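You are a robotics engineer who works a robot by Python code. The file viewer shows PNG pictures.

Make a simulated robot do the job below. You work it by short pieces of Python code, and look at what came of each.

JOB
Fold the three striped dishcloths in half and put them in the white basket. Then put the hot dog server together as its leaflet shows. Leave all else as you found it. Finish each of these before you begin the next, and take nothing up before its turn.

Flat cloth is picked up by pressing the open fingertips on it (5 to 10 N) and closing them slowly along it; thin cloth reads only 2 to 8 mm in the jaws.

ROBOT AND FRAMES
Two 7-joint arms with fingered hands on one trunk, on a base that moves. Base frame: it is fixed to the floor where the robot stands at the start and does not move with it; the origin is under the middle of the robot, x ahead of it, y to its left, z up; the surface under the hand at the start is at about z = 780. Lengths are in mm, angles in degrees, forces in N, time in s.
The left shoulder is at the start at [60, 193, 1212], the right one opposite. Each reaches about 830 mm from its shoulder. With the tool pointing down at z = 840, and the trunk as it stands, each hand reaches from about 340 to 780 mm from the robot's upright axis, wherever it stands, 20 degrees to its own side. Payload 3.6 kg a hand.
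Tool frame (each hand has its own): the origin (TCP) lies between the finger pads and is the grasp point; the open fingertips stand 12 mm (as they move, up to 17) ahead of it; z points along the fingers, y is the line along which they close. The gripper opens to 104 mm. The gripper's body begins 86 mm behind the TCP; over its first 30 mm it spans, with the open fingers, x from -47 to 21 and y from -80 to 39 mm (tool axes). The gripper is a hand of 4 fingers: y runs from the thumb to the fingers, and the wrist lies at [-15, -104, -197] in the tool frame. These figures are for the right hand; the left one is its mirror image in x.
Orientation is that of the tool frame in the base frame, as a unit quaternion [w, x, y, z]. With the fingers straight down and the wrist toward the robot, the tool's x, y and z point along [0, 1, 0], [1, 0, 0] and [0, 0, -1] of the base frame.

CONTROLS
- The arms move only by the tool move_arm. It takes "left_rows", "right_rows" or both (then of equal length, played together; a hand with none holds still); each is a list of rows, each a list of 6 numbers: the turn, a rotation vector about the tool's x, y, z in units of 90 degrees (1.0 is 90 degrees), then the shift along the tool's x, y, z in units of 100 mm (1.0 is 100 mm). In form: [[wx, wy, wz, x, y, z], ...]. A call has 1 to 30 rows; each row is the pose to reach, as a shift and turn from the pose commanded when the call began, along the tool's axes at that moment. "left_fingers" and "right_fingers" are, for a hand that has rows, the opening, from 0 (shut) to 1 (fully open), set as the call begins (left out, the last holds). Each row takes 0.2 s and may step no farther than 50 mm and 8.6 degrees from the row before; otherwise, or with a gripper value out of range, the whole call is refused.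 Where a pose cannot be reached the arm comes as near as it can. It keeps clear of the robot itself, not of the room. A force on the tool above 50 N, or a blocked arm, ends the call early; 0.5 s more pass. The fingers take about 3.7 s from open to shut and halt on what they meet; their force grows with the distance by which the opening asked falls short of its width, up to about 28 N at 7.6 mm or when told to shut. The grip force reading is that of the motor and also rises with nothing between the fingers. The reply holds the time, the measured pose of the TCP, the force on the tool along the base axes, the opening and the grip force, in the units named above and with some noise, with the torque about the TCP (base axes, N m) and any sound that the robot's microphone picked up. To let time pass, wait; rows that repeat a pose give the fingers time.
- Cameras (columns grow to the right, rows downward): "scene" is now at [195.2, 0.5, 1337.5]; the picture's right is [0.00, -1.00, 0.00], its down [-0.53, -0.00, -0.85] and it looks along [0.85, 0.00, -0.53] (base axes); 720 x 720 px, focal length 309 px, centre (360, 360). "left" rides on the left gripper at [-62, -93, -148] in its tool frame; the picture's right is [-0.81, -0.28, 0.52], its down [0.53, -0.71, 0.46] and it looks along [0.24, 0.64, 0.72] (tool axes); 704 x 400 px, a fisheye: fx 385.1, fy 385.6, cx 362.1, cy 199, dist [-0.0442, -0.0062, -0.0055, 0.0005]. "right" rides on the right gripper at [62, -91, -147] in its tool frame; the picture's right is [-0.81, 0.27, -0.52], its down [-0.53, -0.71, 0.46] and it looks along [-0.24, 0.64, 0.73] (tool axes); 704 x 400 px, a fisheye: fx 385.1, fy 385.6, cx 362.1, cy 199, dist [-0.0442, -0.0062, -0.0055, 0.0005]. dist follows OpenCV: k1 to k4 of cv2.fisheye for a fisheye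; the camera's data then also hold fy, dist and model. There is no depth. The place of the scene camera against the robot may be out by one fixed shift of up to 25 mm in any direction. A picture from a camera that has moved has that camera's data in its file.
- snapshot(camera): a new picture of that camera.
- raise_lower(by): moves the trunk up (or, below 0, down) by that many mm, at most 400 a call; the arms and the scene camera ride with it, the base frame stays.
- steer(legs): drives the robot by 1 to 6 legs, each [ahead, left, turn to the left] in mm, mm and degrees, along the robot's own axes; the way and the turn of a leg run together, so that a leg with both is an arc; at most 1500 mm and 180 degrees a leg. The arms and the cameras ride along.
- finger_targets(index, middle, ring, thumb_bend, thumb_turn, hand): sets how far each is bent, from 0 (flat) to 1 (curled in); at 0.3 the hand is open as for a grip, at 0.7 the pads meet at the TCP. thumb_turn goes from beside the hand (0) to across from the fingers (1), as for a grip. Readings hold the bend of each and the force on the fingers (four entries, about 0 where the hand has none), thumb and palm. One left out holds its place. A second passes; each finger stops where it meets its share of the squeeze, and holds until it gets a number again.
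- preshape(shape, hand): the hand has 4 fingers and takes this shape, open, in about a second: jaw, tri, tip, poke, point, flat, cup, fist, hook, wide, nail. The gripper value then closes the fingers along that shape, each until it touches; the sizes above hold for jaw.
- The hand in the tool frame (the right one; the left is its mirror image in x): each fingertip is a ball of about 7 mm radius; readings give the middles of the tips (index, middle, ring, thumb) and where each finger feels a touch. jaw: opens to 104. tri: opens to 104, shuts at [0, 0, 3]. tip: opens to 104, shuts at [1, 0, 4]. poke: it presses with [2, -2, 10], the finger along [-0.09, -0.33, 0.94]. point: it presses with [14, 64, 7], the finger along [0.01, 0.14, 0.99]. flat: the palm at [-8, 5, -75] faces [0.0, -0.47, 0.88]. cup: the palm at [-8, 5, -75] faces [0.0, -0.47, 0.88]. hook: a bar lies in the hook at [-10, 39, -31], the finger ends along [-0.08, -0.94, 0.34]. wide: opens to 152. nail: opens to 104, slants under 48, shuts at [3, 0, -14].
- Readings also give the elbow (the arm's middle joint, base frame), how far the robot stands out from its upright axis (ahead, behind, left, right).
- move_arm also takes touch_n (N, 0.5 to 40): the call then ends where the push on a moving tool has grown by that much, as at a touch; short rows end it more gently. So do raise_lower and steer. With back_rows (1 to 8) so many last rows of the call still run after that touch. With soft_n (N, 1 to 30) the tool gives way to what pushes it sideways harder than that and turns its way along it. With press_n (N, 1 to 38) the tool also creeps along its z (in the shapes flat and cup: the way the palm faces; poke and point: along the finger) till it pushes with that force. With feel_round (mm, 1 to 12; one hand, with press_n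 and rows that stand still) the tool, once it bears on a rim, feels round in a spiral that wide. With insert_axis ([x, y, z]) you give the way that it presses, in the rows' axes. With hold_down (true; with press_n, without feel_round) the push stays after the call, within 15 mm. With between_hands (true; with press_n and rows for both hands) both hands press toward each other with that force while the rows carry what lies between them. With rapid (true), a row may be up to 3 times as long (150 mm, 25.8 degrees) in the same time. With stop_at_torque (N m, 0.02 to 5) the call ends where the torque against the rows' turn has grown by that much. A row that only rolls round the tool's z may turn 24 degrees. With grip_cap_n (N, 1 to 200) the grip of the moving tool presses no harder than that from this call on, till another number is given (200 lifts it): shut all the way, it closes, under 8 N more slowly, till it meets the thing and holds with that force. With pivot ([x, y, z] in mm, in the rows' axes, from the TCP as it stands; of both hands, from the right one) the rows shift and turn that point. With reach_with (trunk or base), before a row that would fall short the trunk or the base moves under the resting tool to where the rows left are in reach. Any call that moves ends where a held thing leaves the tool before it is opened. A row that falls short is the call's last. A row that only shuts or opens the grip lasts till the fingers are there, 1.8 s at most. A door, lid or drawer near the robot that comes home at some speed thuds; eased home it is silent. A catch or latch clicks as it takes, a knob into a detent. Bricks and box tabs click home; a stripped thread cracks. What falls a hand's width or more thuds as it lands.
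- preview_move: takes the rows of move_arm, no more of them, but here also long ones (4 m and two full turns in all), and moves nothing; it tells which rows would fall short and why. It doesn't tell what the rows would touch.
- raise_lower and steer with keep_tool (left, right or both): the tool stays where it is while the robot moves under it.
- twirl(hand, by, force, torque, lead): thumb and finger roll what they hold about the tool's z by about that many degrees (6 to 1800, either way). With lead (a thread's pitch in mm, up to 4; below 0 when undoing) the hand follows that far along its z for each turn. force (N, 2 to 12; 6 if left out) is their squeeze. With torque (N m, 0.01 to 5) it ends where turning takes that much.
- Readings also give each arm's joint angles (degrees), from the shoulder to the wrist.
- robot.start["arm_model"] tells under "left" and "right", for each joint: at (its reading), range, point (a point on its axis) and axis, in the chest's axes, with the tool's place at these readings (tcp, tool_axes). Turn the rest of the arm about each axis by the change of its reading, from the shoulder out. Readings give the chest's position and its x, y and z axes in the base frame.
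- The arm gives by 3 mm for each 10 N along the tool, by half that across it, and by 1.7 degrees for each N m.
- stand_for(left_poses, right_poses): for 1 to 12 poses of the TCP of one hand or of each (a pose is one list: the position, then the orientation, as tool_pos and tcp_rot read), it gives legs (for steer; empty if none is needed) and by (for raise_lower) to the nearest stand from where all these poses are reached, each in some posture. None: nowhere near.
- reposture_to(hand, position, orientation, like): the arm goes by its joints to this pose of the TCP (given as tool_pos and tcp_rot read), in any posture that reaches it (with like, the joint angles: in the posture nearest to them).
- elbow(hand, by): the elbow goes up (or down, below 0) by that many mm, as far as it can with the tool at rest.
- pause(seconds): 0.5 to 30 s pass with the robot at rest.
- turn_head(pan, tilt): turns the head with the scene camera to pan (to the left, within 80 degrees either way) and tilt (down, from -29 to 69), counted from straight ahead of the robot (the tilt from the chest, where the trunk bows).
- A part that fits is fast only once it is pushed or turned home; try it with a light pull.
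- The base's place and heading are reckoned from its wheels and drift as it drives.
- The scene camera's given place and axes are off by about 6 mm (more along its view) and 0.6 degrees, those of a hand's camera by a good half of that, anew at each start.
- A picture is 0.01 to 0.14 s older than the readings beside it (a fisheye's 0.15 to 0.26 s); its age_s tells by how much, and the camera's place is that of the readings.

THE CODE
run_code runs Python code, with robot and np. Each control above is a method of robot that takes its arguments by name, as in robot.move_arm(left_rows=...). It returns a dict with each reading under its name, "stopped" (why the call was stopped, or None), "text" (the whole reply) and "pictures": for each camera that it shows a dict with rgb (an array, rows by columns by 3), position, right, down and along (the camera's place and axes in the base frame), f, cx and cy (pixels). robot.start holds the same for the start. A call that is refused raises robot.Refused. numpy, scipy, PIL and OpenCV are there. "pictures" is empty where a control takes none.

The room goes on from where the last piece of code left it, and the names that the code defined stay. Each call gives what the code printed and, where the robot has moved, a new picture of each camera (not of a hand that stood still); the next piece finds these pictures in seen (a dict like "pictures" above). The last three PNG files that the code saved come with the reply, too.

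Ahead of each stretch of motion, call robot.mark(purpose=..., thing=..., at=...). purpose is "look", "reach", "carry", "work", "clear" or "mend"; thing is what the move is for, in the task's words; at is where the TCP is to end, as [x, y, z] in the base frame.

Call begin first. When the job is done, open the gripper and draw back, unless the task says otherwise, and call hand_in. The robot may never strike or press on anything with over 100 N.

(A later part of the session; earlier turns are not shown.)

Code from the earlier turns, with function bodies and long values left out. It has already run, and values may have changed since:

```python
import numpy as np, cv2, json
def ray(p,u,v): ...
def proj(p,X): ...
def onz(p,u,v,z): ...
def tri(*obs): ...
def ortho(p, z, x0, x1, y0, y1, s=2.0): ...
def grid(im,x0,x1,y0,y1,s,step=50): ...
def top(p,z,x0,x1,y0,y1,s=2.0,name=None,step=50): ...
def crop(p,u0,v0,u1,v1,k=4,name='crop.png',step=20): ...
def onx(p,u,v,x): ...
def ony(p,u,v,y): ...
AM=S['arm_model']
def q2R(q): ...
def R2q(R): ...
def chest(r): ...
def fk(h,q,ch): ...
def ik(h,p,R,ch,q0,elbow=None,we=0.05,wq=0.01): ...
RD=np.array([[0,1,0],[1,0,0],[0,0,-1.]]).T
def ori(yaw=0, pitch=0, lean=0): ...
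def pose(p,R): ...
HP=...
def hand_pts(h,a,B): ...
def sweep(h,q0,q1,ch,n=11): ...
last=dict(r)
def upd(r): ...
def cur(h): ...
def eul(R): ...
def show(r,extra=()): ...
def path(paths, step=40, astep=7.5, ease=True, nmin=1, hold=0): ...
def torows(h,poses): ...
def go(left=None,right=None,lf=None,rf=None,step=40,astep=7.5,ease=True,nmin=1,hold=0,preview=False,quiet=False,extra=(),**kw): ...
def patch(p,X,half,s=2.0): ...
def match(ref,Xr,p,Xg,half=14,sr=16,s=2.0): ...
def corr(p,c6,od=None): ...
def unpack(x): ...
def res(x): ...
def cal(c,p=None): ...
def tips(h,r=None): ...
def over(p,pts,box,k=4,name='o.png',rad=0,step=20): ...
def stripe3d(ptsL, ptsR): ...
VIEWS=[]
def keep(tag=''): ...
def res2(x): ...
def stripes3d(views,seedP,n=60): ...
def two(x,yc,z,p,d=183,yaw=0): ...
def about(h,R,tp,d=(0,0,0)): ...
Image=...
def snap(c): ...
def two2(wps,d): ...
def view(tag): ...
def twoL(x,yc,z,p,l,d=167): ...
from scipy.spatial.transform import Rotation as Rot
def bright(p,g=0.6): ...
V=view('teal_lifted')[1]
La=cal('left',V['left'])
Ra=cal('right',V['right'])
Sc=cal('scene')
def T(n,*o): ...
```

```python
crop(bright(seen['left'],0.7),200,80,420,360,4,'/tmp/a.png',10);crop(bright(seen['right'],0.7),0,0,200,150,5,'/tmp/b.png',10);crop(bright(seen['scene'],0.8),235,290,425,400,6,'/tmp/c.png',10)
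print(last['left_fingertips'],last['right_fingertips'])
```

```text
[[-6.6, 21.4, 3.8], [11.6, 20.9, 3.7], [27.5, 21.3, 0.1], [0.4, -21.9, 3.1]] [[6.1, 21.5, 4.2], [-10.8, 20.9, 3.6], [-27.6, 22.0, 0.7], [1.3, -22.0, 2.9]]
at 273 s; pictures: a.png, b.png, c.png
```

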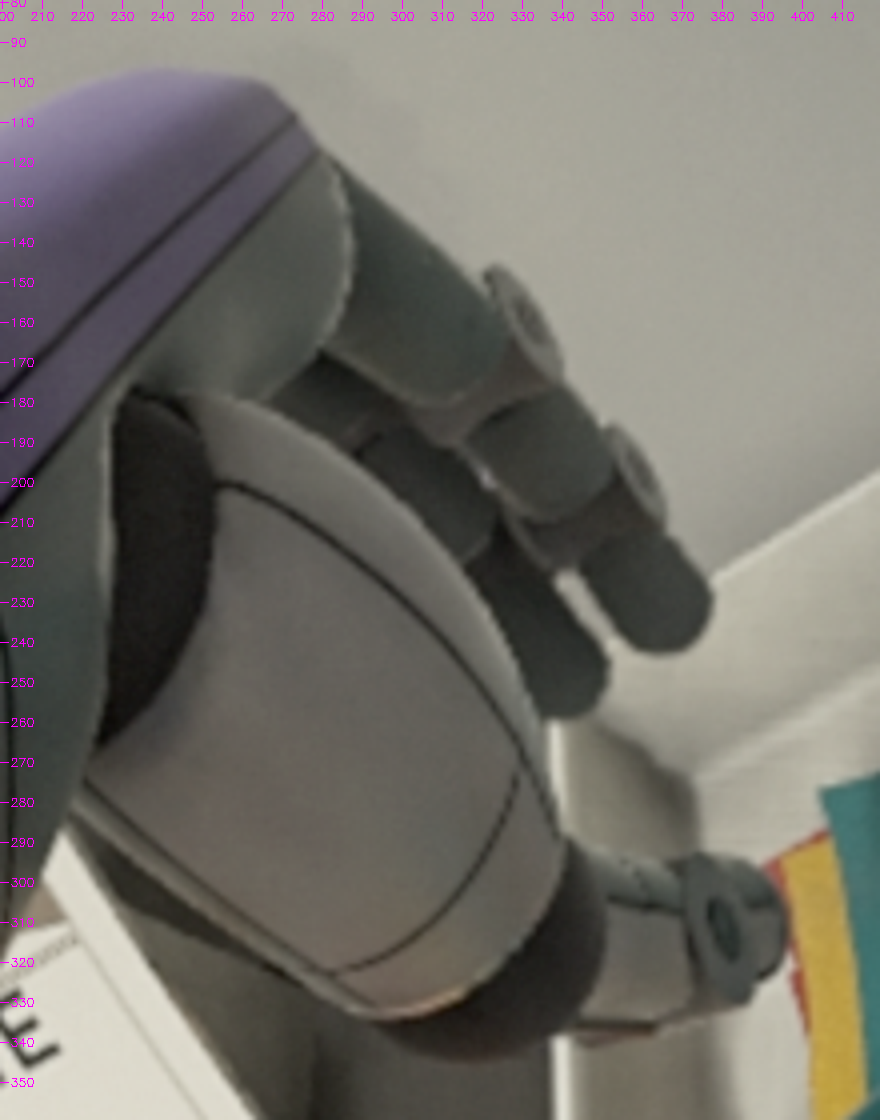

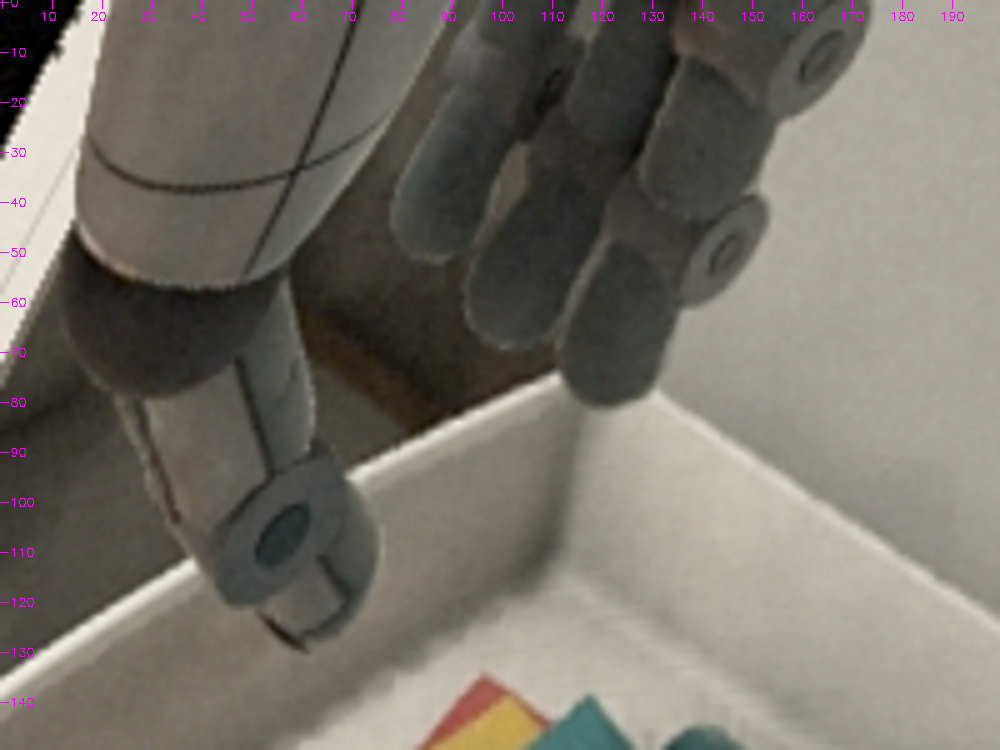

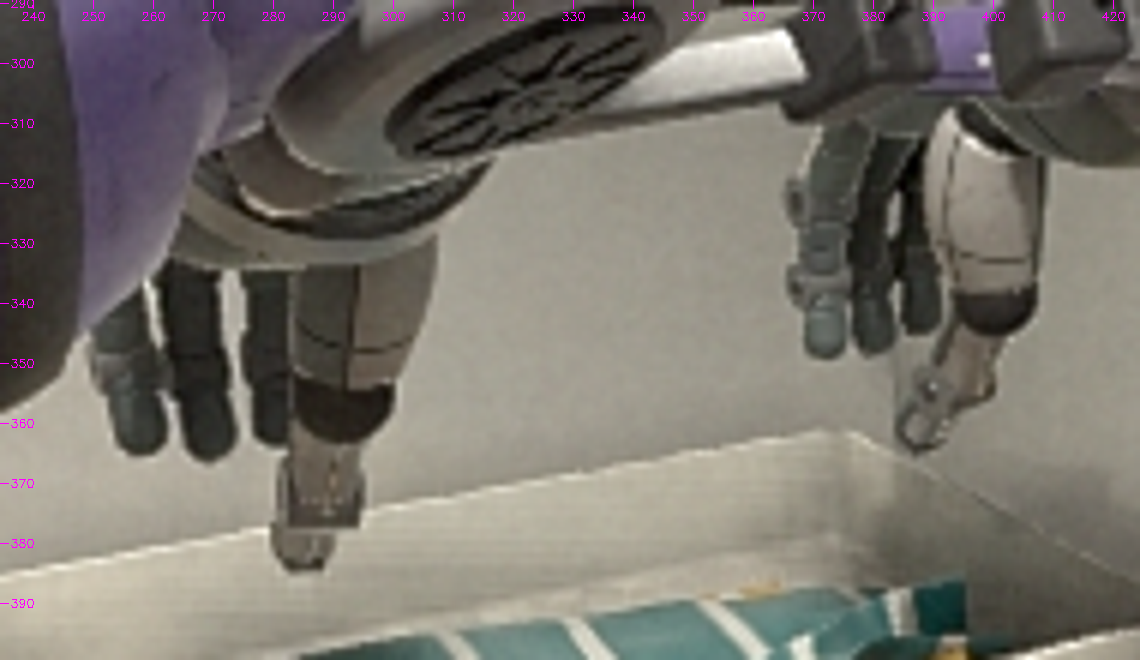

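```python
L=cal('left');Rr=cal('right');Sc=cal('scene')
pL,RL=cur('left')
def TT(n,*o):
    X,e=tri(*o);print(n,np.round(RL.T@(X-pL),1),e)
TT('thumb IP disc',(L,379.5,310),(Rr,56,107))
TT('thumb ball',(L,318,312),(Rr,35,57),(Sc,292,354.5))
TT('index tip',(L,364.5,229),(Rr,122,70))
TT('index DIP disc',(L,359,197.5),(Rr,144.5,50.5))
TT('index PIP disc',(L,331,160),(Rr,164,11.5))
TT('thumb tip',(L,383,308),(Rr,63,117),(Sc,285,380))
print(AM['right'].keys());
for h in ('left','right'):
    print(h,np.array(AM[h]['range']).round().tolist());print(np.array(AM[h]['point']).round().tolist())
a,B,pts=fk('right',np.array(last['right_joint angles']),chest(last));print(np.round(pts))
print(np.linalg.norm(np.diff(pts,axis=0),axis=1))
```

```text
thumb IP disc [ -6.8 -28.7 -12.6] [0. 0.]
thumb ball [ -1.8 -35.5 -48.3] [1.2 1.8 1.6]
index tip [-5.  25.   6.5] [0.3 0.3]
index DIP disc [-12.6  34.6  -6.1] [0.1 0.1]
index PIP disc [-14.2  43.1 -29.8] [0.3 0.3]
thumb tip [  0.5 -18.8   8.5] [0.4 1.  1. ]
dict_keys(['at', 'range', 'point', 'axis', 'slides', 'tcp', 'tool_axes'])
left [[-66.0, 170.0], [-23.0, 147.0], [-147.0, 147.0], [2.0, 144.0], [-164.0, 164.0], [-115.0, 115.0], [-172.0, 172.0]]
[[20.0, 125.0, 0.0], [20.0, 193.0, 0.0], [95.0, 245.0, 17.0], [285.0, 346.0, 69.0], [310.0, 259.0, 102.0], [307.0, 69.0, 152.0], [355.0, 69.0, 125.0]]
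right [[-66.0, 170.0], [-23.0, 147.0], [-147.0, 147.0], [2.0, 144.0], [-164.0, 164.0], [-115.0, 115.0], [-172.0, 172.0]]
[[20.0, -125.0, 0.0], [20.0, -193.0, 0.0], [86.0, -227.0, -57.0], [255.0, -317.0, -166.0], [285.0, -342.0, -78.0], [297.0, -365.0, 116.0], [345.0, -365.0, 90.0]]
[[ 168. -122. 1311.]
 [ 167. -190. 1311.]
 [ 239. -234. 1270.]
 [ 420. -339. 1201.]
 [ 475. -347. 1280.]
 [ 539. -336. 1465.]
 [ 585. -336. 1437.]]
[ 68.   93.6 220.4  96.7 195.8  55. ]
at 273 s; pictures: none, as the robot has not moved
```

```python
v0=VIEWS[0][2];print(v0['chest position'],v0['chest axes'],v0['robot x, y, heading'],v0['trunk travel left (down, up)'])
C0=np.array(v0['chest axes']).T
def chs(bx,by,z=1220,dx=43): return np.array([bx+dx,by,z]),np.eye(3)@Rot.from_euler('z',-0.3,degrees=True).as_matrix()@C0
def ikbest(h,p,R,ch,q0,n=1):
    q,e1,e2,pts=ik(h,np.array(p,float),R,ch,np.array(q0,float))
    return q,e1,e2,pts
for bx,by in [(167,1),(195,60),(215,80)]:
    ch=chs(bx,by);print('base',bx,by)
    for n,p,R in [('K',(596,-132,882),ori(0,15,10)),('Kr',(820,-132,882),ori(0,15,10)),('Kr up',(820,-132,925),ori(0,15,10)),('h1',(800,335,900),ori(0,15,10)),('h5',(800,15,900),ori(0,15,10))]:
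        q,e1,e2,pts=ikbest('left',p,R,ch,[40,10,-20,90,10,-70,10]);print(' L',n,np.round(q),round(e1,1),round(e2,1),'elb',np.round(pts[3]),'j6',np.round(pts[5]))
    for n,p,R in [('D1',(610,-320,822),ori(0,28,15)),('D6',(838,-295,822),ori(0,28,15)),('s1',(700,375,870),ori(90,0,0)@RD.T@ori(0,28,15)),('s1',(700,375,830),ori(90,28,15)),('s3',(700,215,830),ori(90,28,15)),('s6',(700,-25,830),ori(90,28,15))]:
        q,e1,e2,pts=ikbest('right',p,R,ch,[30,15,0,90,0,-50,0]);print(' R',n,np.round(q),round(e1,1),round(e2,1),'elb',np.round(pts[3]),'j6',np.round(pts[5]))
```

```text
[2.4, 217.7, 1220.0] [[0.9124, 0.0021, -0.4094], [-0.0023, 1.0, 0.0], [0.4094, 0.0009, 0.9124]] [-40.7, 214.1, 0.3] [-442.0, 94.0]
base 167 1
 L K [ 26. -14. -47. 110. -38. -76.  44.] 0.0 0.0 elb [259.  95. 916.] j6 [ 444.  -89. 1040.]
 L Kr [ 64. -20. -28.  60. -22. -56.  45.] 0.0 0.0 elb [ 431.   74. 1005.] j6 [ 668.  -89. 1040.]
 L Kr up [ 66. -20. -28.  65. -20. -63.  42.] 0.0 0.0 elb [ 438.   73. 1013.] j6 [ 668.  -89. 1083.]
 L h1 [ 50.  27.   4.  85.  37. -61.  -2.] 0.0 0.0 elb [374. 337. 974.] j6 [ 648.  378. 1058.]
 L h5 [ 52.  -5. -20.  90.  -7. -66.  27.] 0.0 0.0 elb [399. 158. 951.] j6 [ 648.   58. 1058.]
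 R D1 [  0.  20.   9. 121.   7. -33.   0.] 0.0 0.0 elb [ 136. -303.  934.] j6 [ 425. -302.  947.]
 R D6 [ 45.  15.  -4.  76.   3. -32.  -3.] 0.0 0.0 elb [ 364. -270.  941.] j6 [ 653. -277.  947.]
 R s1 [ 88. -23. -90.  30. 137. -25. -95.] 31.4 2.4 elb [ 475.  -44. 1089.] j6 [ 654.  167. 1002.]
 R s1 [  84.  -23.  -90.   28.  140.  -24. -102.] 43.2 3.1 elb [ 466.  -44. 1072.] j6 [644. 160. 968.]
 R s3 [ 58. -22.  -9.  51.  52. -65. -96.] 0.0 0.0 elb [414. -73. 989.] j6 [682.  30. 955.]
 R s6 [ 51.   2.   1.  71.  67. -88. -97.] 0.0 0.0 elb [ 393. -202.  946.] j6 [ 682. -210.  955.]
base 195 60
 L K [ 28. -19. -56. 101. -44. -79.  53.] 0.0 0.0 elb [291. 128. 926.] j6 [ 444.  -89. 1040.]
 L Kr [ 67. -23. -39.  54. -23. -59.  58.] 0.0 0.0 elb [ 462.  113. 1020.] j6 [ 668.  -89. 1040.]
 L Kr up [ 69. -23. -39.  60. -20. -65.  54.] 0.0 0.0 elb [ 468.  113. 1027.] j6 [ 668.  -89. 1083.]
 L h1 [ 43.  23.   2.  98.  29. -65.   7.] 0.0 0.0 elb [379. 375. 951.] j6 [ 648.  378. 1058.]
 L h5 [ 50. -11. -25.  91. -15. -68.  32.] 0.0 0.0 elb [411. 183. 948.] j6 [ 648.   58. 1058.]
 R D1 [ -8.  29.  16. 119.  17. -26.   1.] 0.0 0.0 elb [ 137. -289.  968.] j6 [ 425. -302.  947.]
 R D6 [ 41.  24.  -3.  79.  14. -30.  -5.] 0.0 0.0 elb [ 364. -258.  946.] j6 [ 653. -277.  947.]
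 R s1 [ 66. -23. -36.  45.  65. -48. -81.] 0.0 0.0 elb [ 461.    4. 1019.] j6 [682. 190. 995.]
 R s1 [ 70. -23. -45.  31.  83. -41. -94.] 0.0 0.0 elb [ 472.    8. 1033.] j6 [682. 190. 955.]
 R s3 [ 49. -12. -16.  70.  57. -70. -89.] 0.0 0.0 elb [408. -63. 947.] j6 [682.  30. 955.]
 R s6 [ 46.   8.   4.  78.  72. -93. -97.] 0.0 0.0 elb [ 395. -177.  935.] j6 [ 682. -210.  955.]
base 215 80
 L K [ 27. -20. -60.  99. -46. -81.  56.] 0.0 0.0 elb [307. 141. 929.] j6 [ 444.  -89. 1040.]
 L Kr [ 67. -23. -46.  55. -21. -62.  63.] 0.0 0.0 elb [ 480.  131. 1021.] j6 [ 668.  -89. 1040.]
 L Kr up [ 69. -23. -45.  60. -19. -68.  59.] 0.0 0.0 elb [ 488.  131. 1029.] j6 [ 668.  -89. 1083.]
 L h1 [ 40.  22.   2. 104.  26. -67.  10.] 0.0 0.0 elb [384. 387. 941.] j6 [ 648.  378. 1058.]
 L h5 [ 47. -12. -28.  93. -19. -70.  34.] 0.0 0.0 elb [419. 192. 944.] j6 [ 648.   58. 1058.]
 R D1 [-13.  32.  19. 118.  20. -22.   2.] 0.0 0.0 elb [ 139. -284.  988.] j6 [ 425. -302.  947.]
 R D6 [ 37.  28.  -3.  83.  17. -29.  -5.] 0.0 0.0 elb [ 364. -257.  948.] j6 [ 653. -277.  947.]
 R s1 [ 56. -23. -28.  59.  52. -56. -78.] 0.0 0.0 elb [447.  22. 986.] j6 [682. 190. 995.]
 R s1 [ 57. -23. -28.  50.  57. -51. -87.] 0.0 0.0 elb [449.  22. 988.] j6 [682. 190. 955.]
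 R s3 [ 45.  -7. -18.  79.  60. -71. -86.] 0.0 0.0 elb [409. -64. 933.] j6 [682.  30. 955.]
 R s6 [ 42.  10.   6.  82.  74. -95. -97.] 0.0 0.0 elb [ 397. -170.  928.] j6 [ 682. -210.  955.]
at 273 s; pictures: none, as the robot has not moved
```

```python
Lw=[((620,-135,1325),ori(0,24)),((572,-70,1300),ori(0,26)),((560,20,1190),ori(0,24)),((545,60,1060),ori(0,20,3))]
Rw=[((620,-312,1325),ori(0,24)),((572,-300,1295),ori(0,26)),((560,-285,1180),ori(0,22)),((530,-270,1040),ori(0,20,3))]
go(left=Lw,right=Rw,step=34,preview=True)
out=path({'left':Lw,'right':Rw},34,7.5,True,1,0);ch=chest(last)
QE={}
for h in ('left','right'):
    q=np.array(last[h+'_joint angles'])
    for p,R in out[h]:
        q,e1,e2,pts=ik(h,p,R,ch,q)
        P=hand_pts(h,p,R)
        print(h,np.round(p),np.round(q),np.round(pts[3]),round(e1,1),round((P[:,0]+HP[:,3]).max()))
    QE[h]=q
```

```text
15 rows: right hand would fall short: row 13 (row 13: joint 4 at its end (1 is at the shoulder); short by 34.0 mm and 1.0 degrees; another posture of the arm reaches the last pose; with reach_with the robot looks for a place from which the rows are in reach)
left fingertips at the last pose, as now bent (base frame): [[566.0, 53.0, 1063.0], [566.0, 70.0, 1063.0], [566.0, 88.0, 1066.0], [525.0, 59.0, 1049.0]]
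right fingertips at the last pose, as now bent (base frame): [[551.0, -264.0, 1043.0], [551.0, -281.0, 1044.0], [551.0, -297.0, 1048.0], [510.0, -271.0, 1029.0]]
left [ 687. -147. 1323.] [120.  -3. -88.  79.  53. -87.  82.] [ 458.  149. 1429.] 0.0 751
left [ 653. -143. 1325.] [121.  -1. -87.  88.  53. -92.  87.] [ 456.  159. 1437.] 0.0 716
left [ 624. -136. 1325.] [122.   1. -86.  95.  54. -96.  92.] [ 454.  167. 1442.] 0.0 687
left [ 600. -120. 1321.] [ 122.    3.  -85.  103.   54. -100.   96.] [ 454.  182. 1445.] 0.0 663
left [ 580.  -90. 1310.] [ 122.    8.  -86.  113.   55. -103.  100.] [ 455.  209. 1443.] 0.0 643
left [ 571.  -64. 1296.] [ 121.   13.  -86.  121.   54. -104.  102.] [ 456.  233. 1437.] 0.0 633
left [ 567.  -40. 1276.] [ 119.   17.  -88.  126.   52. -104.  104.] [ 457.  255. 1426.] 0.0 630
left [ 565.  -17. 1250.] [ 117.   21.  -91.  131.   49. -104.  106.] [ 457.  277. 1411.] 0.0 627
left [ 563.    3. 1221.] [ 114.   25.  -94.  135.   45. -103.  108.] [ 456.  296. 1394.] 0.0 626
left [ 560.   19. 1192.] [ 112.   27.  -98.  139.   40. -102.  109.] [ 455.  311. 1378.] 0.0 623
left [ 557.   31. 1164.] [ 109.   30. -102.  141.   35. -101.  111.] [ 453.  323. 1360.] 0.0 621
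left [ 554.   43. 1135.] [ 106.   32. -106.  142.   30.  -99.  112.] [ 450.  335. 1343.] 0.0 618
left [ 550.   52. 1105.] [ 102.   34. -110.  142.   24.  -98.  114.] [ 447.  344. 1324.] 0.0 614
left [ 547.   58. 1074.] [  99.   35. -114.  141.   18.  -96.  115.] [ 444.  350. 1305.] 0.0 611
left [ 545.   60. 1060.] [  97.   35. -116.  141.   16.  -95.  116.] [ 443.  351. 1297.] 0.0 609
right [ 687. -319. 1323.] [  66.   28.    3.  106.   30. -105.    5.] [ 415. -343. 1195.] 0.0 751
right [ 653. -316. 1325.] [  64.   29.    6.  114.   32. -110.    7.] [ 407. -348. 1186.] 0.0 716
right [ 624. -313. 1325.] [  62.   30.    9.  121.   34. -114.    8.] [ 401. -351. 1178.] 0.0 687
right [ 600. -308. 1320.] [  59.   33.   10.  126.   39. -115.   13.] [ 385. -368. 1173.] 0.0 663
right [ 580. -303. 1307.] [  54.   35.   13.  132.   42. -115.   16.] [ 369. -375. 1158.] 0.0 643
right [ 571. -299. 1291.] [  50.   34.   15.  136.   41. -115.   16.] [ 358. -371. 1141.] 0.0 633
right [ 567. -295. 1269.] [  45.   33.   16.  138.   40. -113.   16.] [ 345. -367. 1124.] 0.0 630
right [ 565. -292. 1242.] [  39.   31.   17.  140.   38. -111.   15.] [ 327. -361. 1103.] 0.0 628
right [ 563. -289. 1212.] [  33.   29.   17.  142.   36. -107.   13.] [ 304. -352. 1081.] 0.0 627
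right [ 560. -285. 1182.] [  26.   27.   18.  143.   34. -103.   12.] [ 279. -343. 1061.] 0.0 624
right [ 556. -282. 1153.] [ 19.  25.  18. 144.  31. -98.  10.] [ 251. -333. 1045.] 0.0 620
right [ 550. -278. 1122.] [ 13.  22.  18. 144.  27. -93.   6.] [ 221. -316. 1029.] 1.6 614
right [ 542. -275. 1089.] [  6.  19.  17. 144.  24. -87.   3.] [ 188. -298. 1018.] 1.7 606
right [ 534. -272. 1056.] [ -1.  16.  16. 144.  21. -80.   1.] [ 152. -283. 1012.] 0.0 598
right [ 530. -270. 1040.] [ -3.  15.  16. 143.  20. -77.   0.] [ 137. -277. 1011.] 0.0 594
at 273 s; pictures: scene
```

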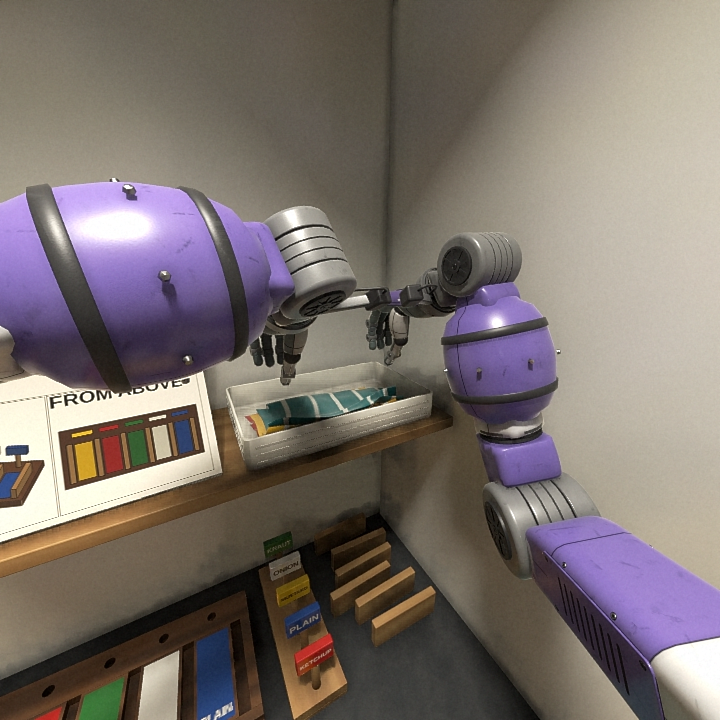

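```python
robot.mark(purpose='clear',thing='white basket',at=[580,-165,1320])
r=upd(robot.steer(legs=[[-128,68,0]]));show(r)
ch=chest(last)
pT=np.array([460,170,1060.]);RT=ori(0,18,5)
qT,e1,e2,pts=ik('left',pT,RT,ch,np.array([20,10,-10,110,0,-70,10.]));print(np.round(qT),e1,np.round(pts[3]))
sweep('left',last['left_joint angles'],qT,ch)
Rw=[((520,-255,1260),ori(0,24,2)),((440,-285,1130),ori(0,26,5)),((392,-305,1045),ori(0,28,8))]
go(right=Rw,step=36,preview=True)
q=np.array(last['right_joint angles'])
for p,R in path({'right':Rw},36,7.5,True,1,0)['right']:
    q,e1,e2,pts=ik('right',p,R,ch,q);print(np.round(p),np.round(q),np.round(pts[3]),round(e1,1))
```

```text
t 275.2 stopped None | base [35.9, 69.6, -0.5] chest [23.8, 72.2, 1313.5] out [590.0, 260.0, 260.0, 410.0]
  left [583.0, -79.5, 1319.5] ypl [-0.1 21.4 -0.1] F [0.3, 0.3, 0.0] w 28.6 g 0.0 elb [333.0, 211.0, 1424.0] q [119, -4, -88, 73, 53, -84, 79]
  right [582.6, -251.2, 1320.1] ypl [ 0.1 21.6 -0.2] F [0.1, 0.5, -0.6] w 27.2 g 0.0 elb [294.0, -269.0, 1201.0] q [68, 28, 2, 101, 29, -102, 4]
[ 14.   2. -15. 136.  -8. -88.  16.] 0.0009414139905572177 [ 111.  265. 1004.]
0.0 tcp [ 583.   -79.4 1319.3] ymin -166 ymax -9 xmax 647 zmin 1288 elb [ 333.2  210.5 1423.4]
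0.1 tcp [ 555.4 -105.8 1271.1] ymin -171 ymax -11 xmax 625 zmin 1243 elb [ 348.6  213.7 1373.1]
0.2 tcp [ 528.5 -123.8 1238.9] ymin -166 ymax -4 xmax 600 zmin 1213 elb [ 355.4  217.5 1320.7]
0.3 tcp [ 507.3 -131.5 1219.3] ymin -168 ymax 11 xmax 580 zmin 1193 elb [ 353.2  221.8 1267.7]
0.4 tcp [ 494.7 -127.2 1207.1] ymin -166 ymax 33 xmax 567 zmin 1180 elb [ 341.8  226.6 1215.6]
0.5 tcp [ 490.9 -109.6 1196.5] ymin -148 ymax 62 xmax 563 zmin 1167 elb [ 321.6  231.9 1165.9]
0.6 tcp [ 493.4  -78.1 1182.5] ymin -113 ymax 96 xmax 566 zmin 1151 elb [ 292.9  237.7 1120.2]
0.7 tcp [ 497.7  -32.7 1161.3] ymin -63 ymax 135 xmax 569 zmin 1129 elb [ 256.4  244.  1079.8]
0.8 tcp [ 497.5   25.4 1132. ] ymin 0 ymax 175 xmax 568 zmin 1100 elb [ 213.   250.6 1046.3]
0.9 tcp [ 486.5   94.1 1096.6] ymin 48 ymax 215 xmax 555 zmin 1066 elb [ 164.   257.4 1020.8]
1.0 tcp [ 460.  170. 1060.] ymin 93 ymax 253 xmax 525 zmin 1032 elb [ 110.8  264.5 1004.4]
11 rows: every row is in reach
right fingertips at the last pose, as now bent (base frame): [[412.0, -298.0, 1051.0], [412.0, -315.0, 1053.0], [411.0, -330.0, 1058.0], [373.0, -306.0, 1032.0]]
[ 568. -251. 1308.] [  64.   28.    4.  106.   30. -103.    4.] [ 284. -273. 1185.] 0.0
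[ 542. -253. 1285.] [  57.   29.    7.  114.   31. -104.    4.] [ 264. -278. 1156.] 0.0
[ 520. -255. 1260.] [  49.   29.   11.  121.   31. -103.    4.] [ 241. -279. 1128.] 0.0
[ 500. -259. 1233.] [  41.   28.   16.  126.   32. -101.    3.] [ 214. -278. 1102.] 0.0
[ 482. -266. 1205.] [ 33.  27.  20. 130.  33. -98.   0.] [ 184. -273. 1077.] 0.0
[ 465. -273. 1175.] [ 25.  25.  25. 133.  33. -94.  -3.] [ 150. -264. 1055.] 0.0
[ 449. -281. 1146.] [ 18.  22.  29. 135.  34. -89.  -7.] [ 115. -252. 1036.] 0.0
[ 432. -288. 1117.] [ 10.  19.  33. 137.  36. -84. -12.] [  79. -236. 1022.] 0.0
[ 416. -295. 1087.] [  3.  15.  36. 137.  38. -77. -17.] [  42. -218. 1013.] 0.0
[ 399. -302. 1058.] [ -3.  12.  39. 136.  40. -70. -23.] [   8. -200. 1010.] 0.0
[ 392. -305. 1045.] [ -6.  10.  39. 135.  42. -67. -26.] [  -7. -193. 1010.] 0.0
at 275 s; pictures: scene, right, left
```

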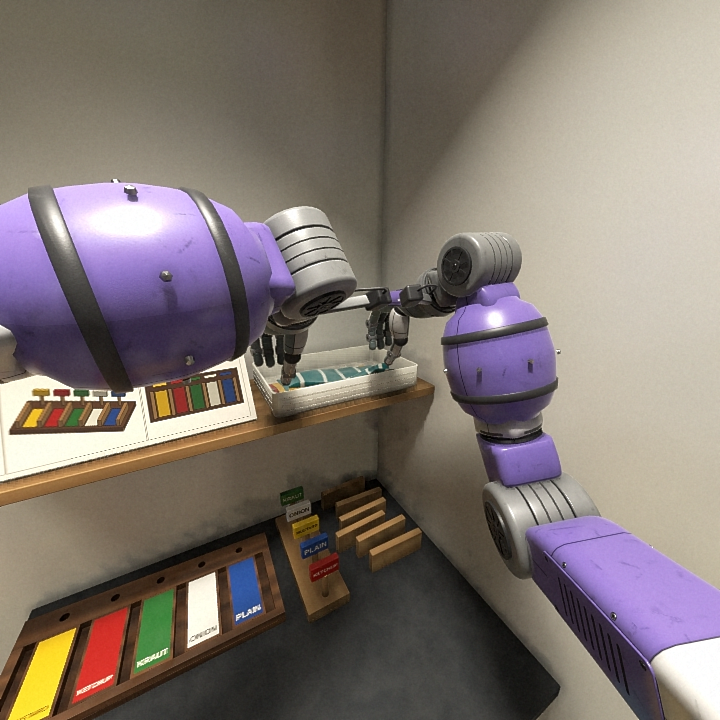

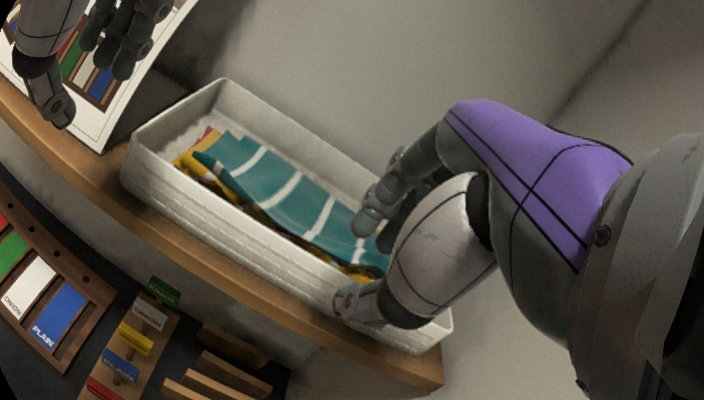

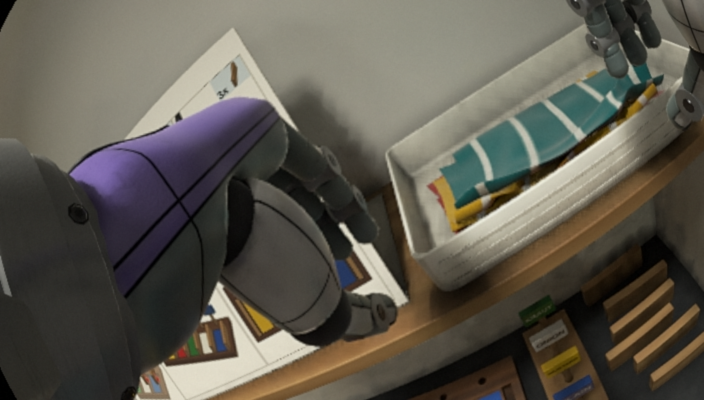

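```python
robot.mark(purpose='reach',thing='KETCHUP sign',at=[460,170,1060])
Lw=[((535,-50,1275),ori(0,22)),((500,0,1210),ori(0,22,1)),((490,40,1160),ori(0,21,2))]
r=go(left=Lw,right=Rw,step=36,lf=0.3,rf=0.25)
sweep('left',last['left_joint angles'],qT,chest(last))
```

```text
t 277.8 stopped None | base [35.8, 69.7, -0.5] chest [23.1, 72.2, 1313.4] out [500.0, 260.0, 340.0, 420.0]
  left [488.9, 39.4, 1159.9] ypl [-0.2 21.1  2. ] F [0.3, -0.4, 0.0] w 30.8 g 0.1 elb [345.0, 345.0, 1354.9] q [107, 21, -100, 122, 37, -92, 106]
  right [390.9, -305.3, 1045.0] ypl [-0.3 27.9  7.9] F [-0.2, -0.2, -0.5] w 25.8 g 0.2 elb [-18.0, -206.0, 1015.0] q [-8, 13, 38, 135, 41, -64, -23]
  * left joints allow a turn about the tool's z of [70.0, -80.0]
  * right joints allow a turn about the tool's z of [20.0, -230.0]
0.0 tcp [ 488.5   39.4 1159. ] ymin -43 ymax 115 xmax 553 zmin 1128 elb [ 344.8  344.7 1354.5]
0.1 tcp [ 461.6   -3.4 1153.8] ymin -60 ymax 104 xmax 530 zmin 1124 elb [ 350.6  334.1 1310.2]
0.2 tcp [ 439.8  -35.6 1157.9] ymin -68 ymax 98 xmax 511 zmin 1128 elb [ 349.3  324.1 1265.1]
0.3 tcp [ 426.2  -55.7 1167.8] ymin -88 ymax 100 xmax 498 zmin 1136 elb [ 340.9  314.7 1220.4]
0.4 tcp [ 422.5  -62.6 1179.3] ymin -96 ymax 107 xmax 494 zmin 1145 elb [ 325.4  305.9 1177.1]
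0.5 tcp [ 428.4  -55.6 1187.3] ymin -88 ymax 121 xmax 499 zmin 1151 elb [ 303.2  297.8 1136.4]
0.6 tcp [ 441.6  -34.6 1186.9] ymin -65 ymax 140 xmax 512 zmin 1150 elb [ 274.7  290.2 1099.2]
0.7 tcp [ 457.5   -0.1 1174.5] ymin -26 ymax 164 xmax 527 zmin 1137 elb [ 240.4  283.2 1066.5]
0.8 tcp [ 470.2   46.9 1148.2] ymin 21 ymax 191 xmax 538 zmin 1112 elb [ 200.9  276.6 1039.2]
0.9 tcp [ 472.9  104.5 1108.8] ymin 55 ymax 221 xmax 540 zmin 1076 elb [ 157.1  270.4 1018.2]
1.0 tcp [ 459.3  170.  1059.9] ymin 93 ymax 253 xmax 524 zmin 1032 elb [ 110.1  264.6 1004.3]
at 278 s; pictures: scene, right, left
```

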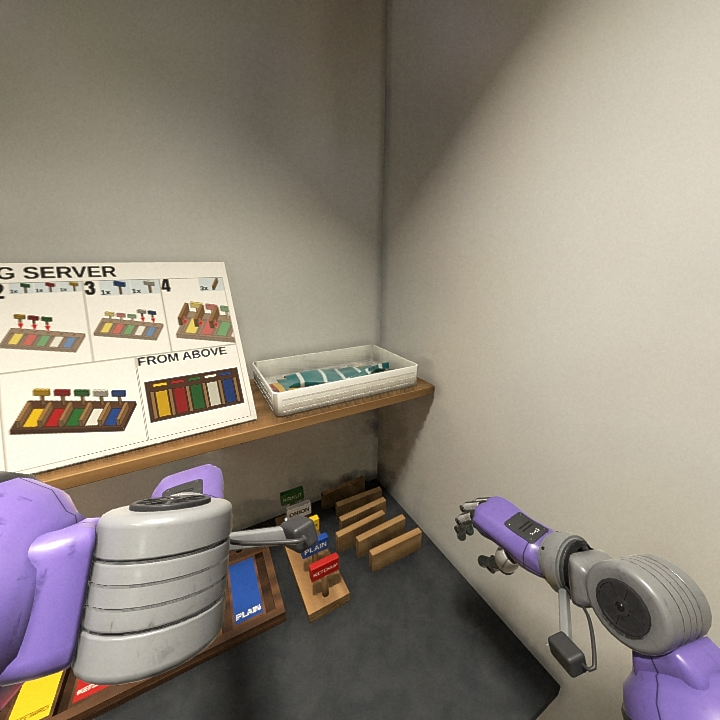

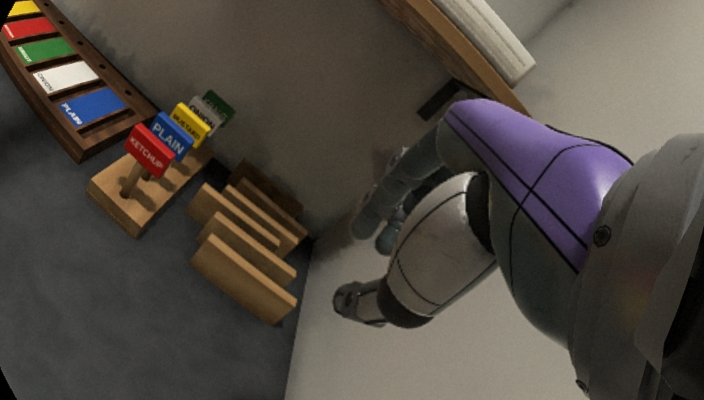

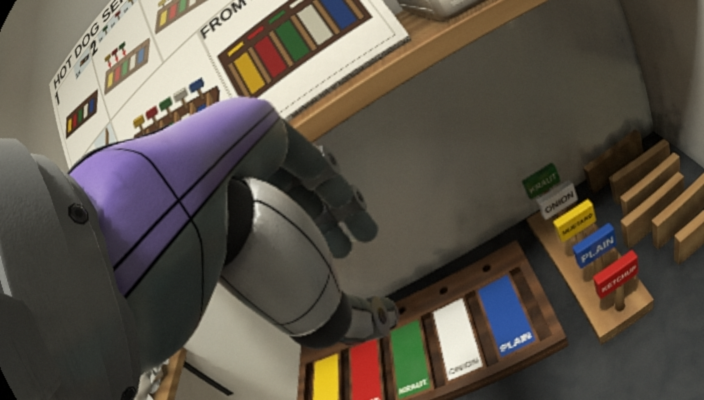

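```python
keep('down1')
robot.mark(purpose='reach',thing='KETCHUP sign',at=[620,170,967])
r=upd(robot.reposture_to(hand='left',position=pT.tolist(),orientation=list(R2q(RT)),like=qT.tolist()));show(r)
r=upd(robot.raise_lower(by=-93));show(r)
r=upd(robot.turn_head(pan=0,tilt=22));show(r)
```

```text
t 280.5 stopped None | base [35.8, 69.7, -0.5] chest [23.3, 72.4, 1313.3] out [470.0, 260.0, 440.0, 420.0]
  left [460.2, 170.2, 1059.8] ypl [-0.1 18.2  5.1] F [0.1, -0.8, 0.3] w 30.8 g 0.0 elb [190.0, 440.0, 1095.0] q [37, 38, -46, 136, 5, -89, 61]
  right [390.7, -304.8, 1045.1] ypl [-0.3 27.7  7.9] F [0.2, -0.3, -0.7] w 25.8 g 0.1 elb [-18.0, -207.0, 1015.0] q [-8, 13, 38, 136, 41, -65, -23]
t 282.2 stopped None | base [35.8, 69.7, -0.5] chest [80.0, 71.9, 1218.2] out [460.0, 260.0, 400.0, 440.0]
  left [450.9, 170.2, 928.7] ypl [ 0.2 12.7  4.8] F [-0.1, -0.3, 0.1] w 30.8 g 0.0 elb [167.0, 393.0, 932.0] q [33, 27, -33, 144, -2, -94, 46]
  right [391.0, -304.4, 953.3] ypl [-0.  28.   7.8] F [-0.2, -0.2, 0.0] w 25.8 g 0.0 elb [-70.0, -278.0, 995.0] q [-18, 27, 41, 142, 44, -46, -4]
t 283.5 stopped None | base [35.8, 69.7, -0.5] chest [79.8, 71.9, 1218.3] out [460.0, 260.0, 400.0, 440.0]
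  left [450.6, 170.3, 927.4] ypl [ 0.2 12.6  4.7] F [-0.2, 0.1, -0.1] w 30.8 g 0.1 elb [167.0, 393.0, 932.0] q [33, 28, -33, 144, -2, -94, 46]
  right [391.0, -304.4, 952.5] ypl [-0.1 27.9  7.8] F [-0.1, 0.3, -0.1] w 25.8 g 0.0 elb [-70.0, -278.0, 995.0] q [-18, 27, 41, 142, 44, -46, -4]
at 284 s; pictures: scene, right, left
```

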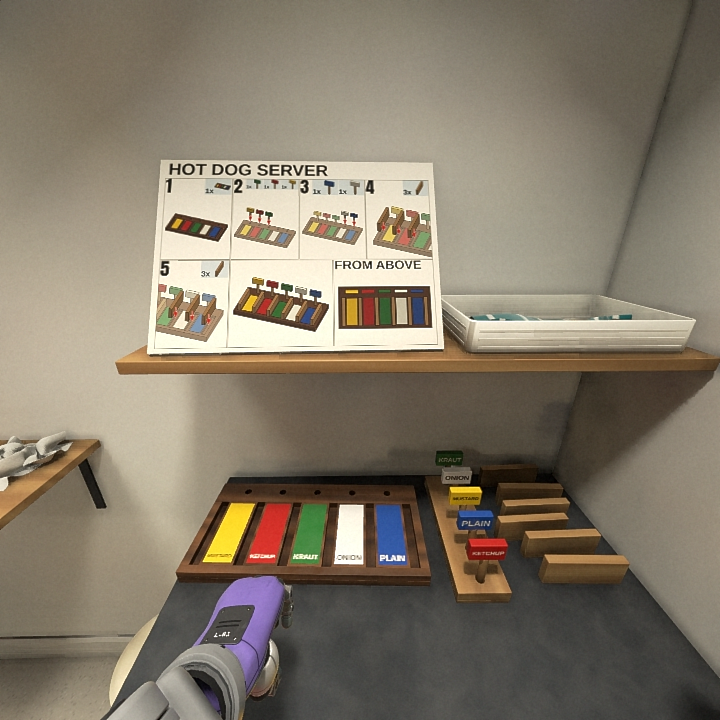

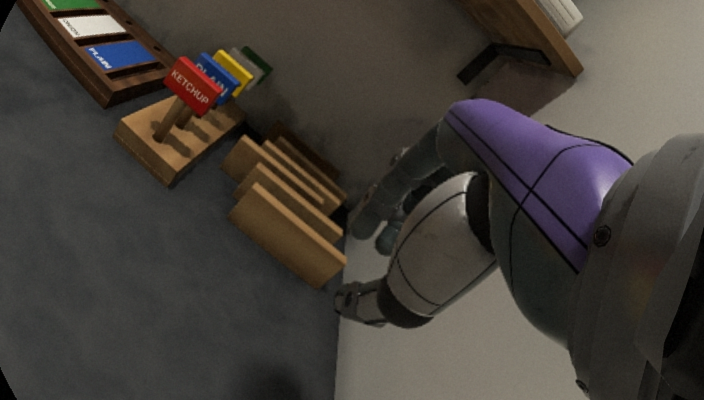

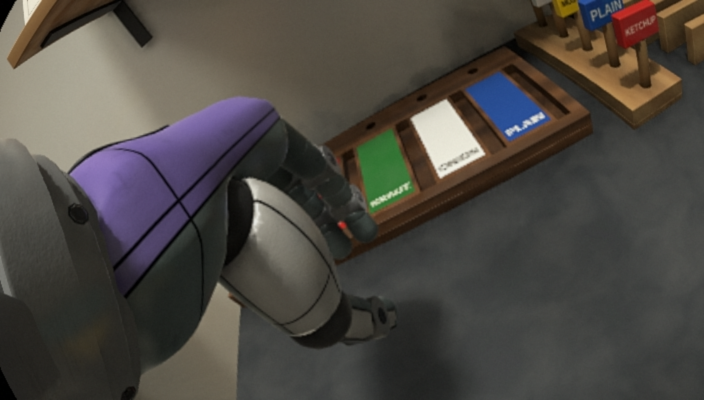

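```python
keep('front1')
r=upd(robot.steer(legs=[[165,0,0]]));show(r)
p=snap('scene');pl=p
crop(p,40,20,520,340,3,'/tmp/a.png',40);None
```

```text
t 285.3 stopped None | base [207.0, 69.1, -0.4] chest [246.0, 69.4, 1218.3] out [460.0, 260.0, 400.0, 440.0]
  left [616.5, 167.9, 927.1] ypl [ 0.2 12.5  4.8] F [0.5, -0.4, 0.4] w 30.8 g 0.1 elb [332.0, 391.0, 932.0] q [33, 28, -33, 144, -2, -94, 46]
  right [557.3, -306.7, 952.2] ypl [-0.  27.8  7.8] F [-0.1, 0.0, -0.2] w 25.8 g 0.1 elb [96.0, -280.0, 995.0] q [-18, 27, 41, 142, 44, -46, -4]
at 285 s; pictures: scene, right, left, a.png
```

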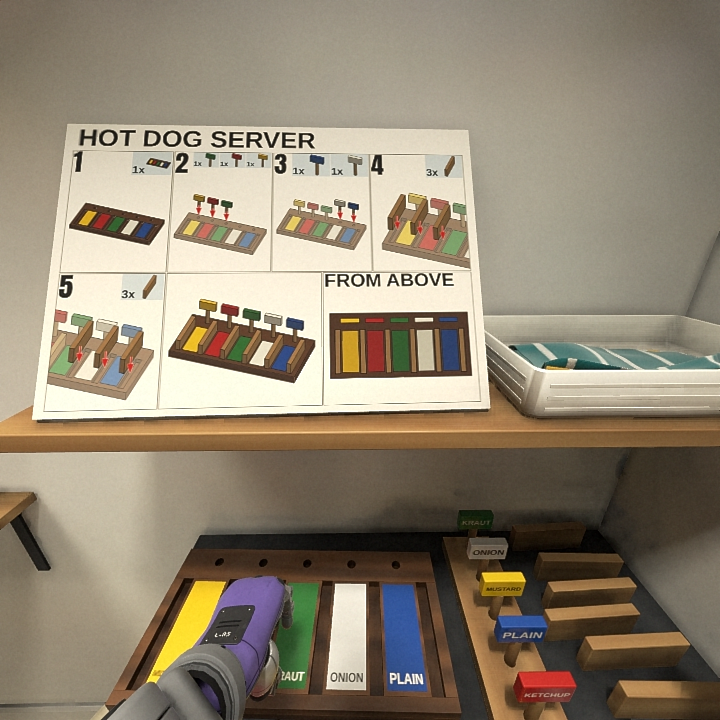

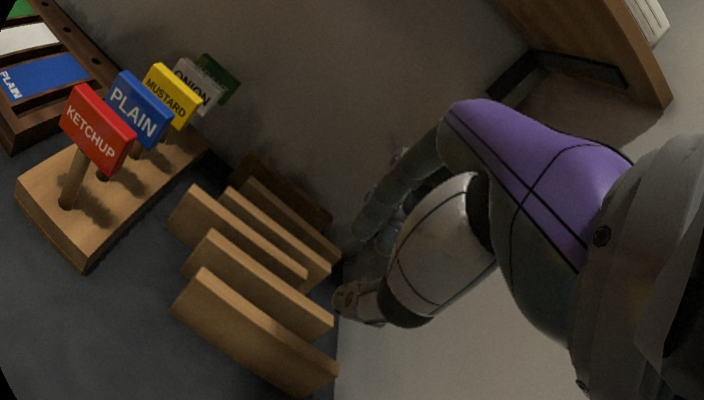

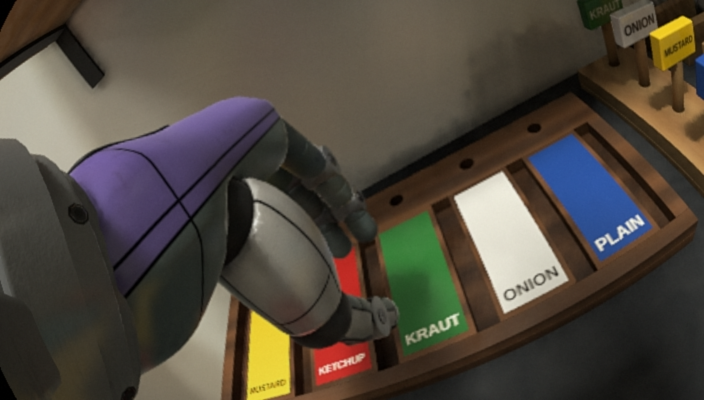

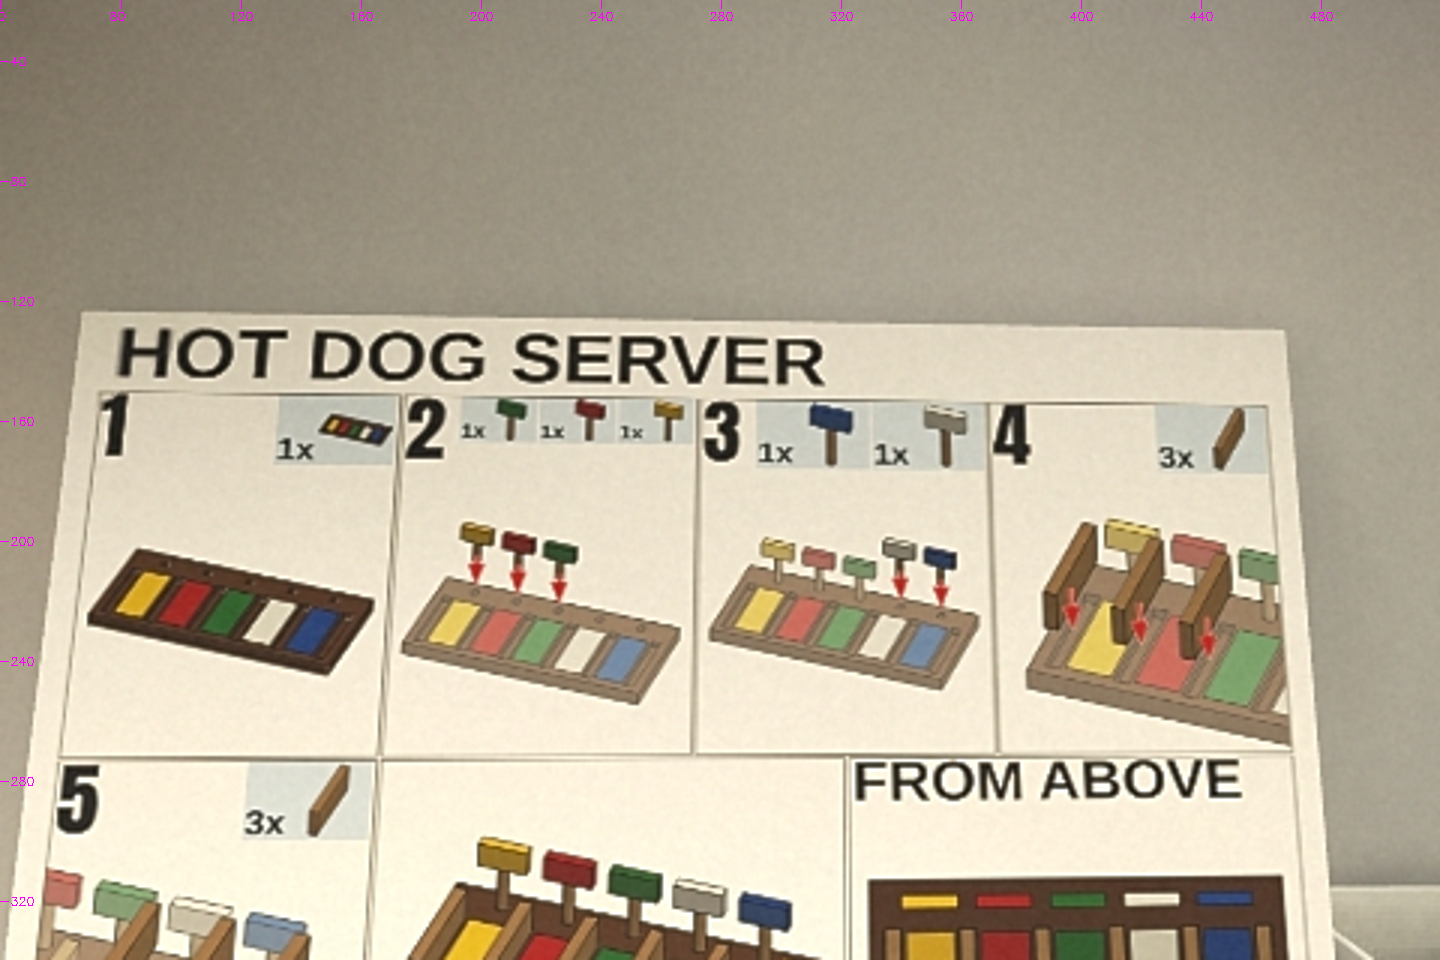

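```python
keep('front2')
robot.mark(purpose='look',thing='hot dog server',at=[616,168,927])
r=upd(robot.turn_head(pan=-8,tilt=40))
Sc=snap('scene');L=snap('left');Rr=snap('right')
crop(bright(Sc,0.8),120,380,440,660,4,'/tmp/a.png',10);crop(bright(Sc,0.8),370,360,650,640,4,'/tmp/b.png',10);crop(bright(L,0.7),340,0,704,300,4,'/tmp/c.png',10);None
```

```text
at 287 s; pictures: scene, a.png, b.png, c.png
```

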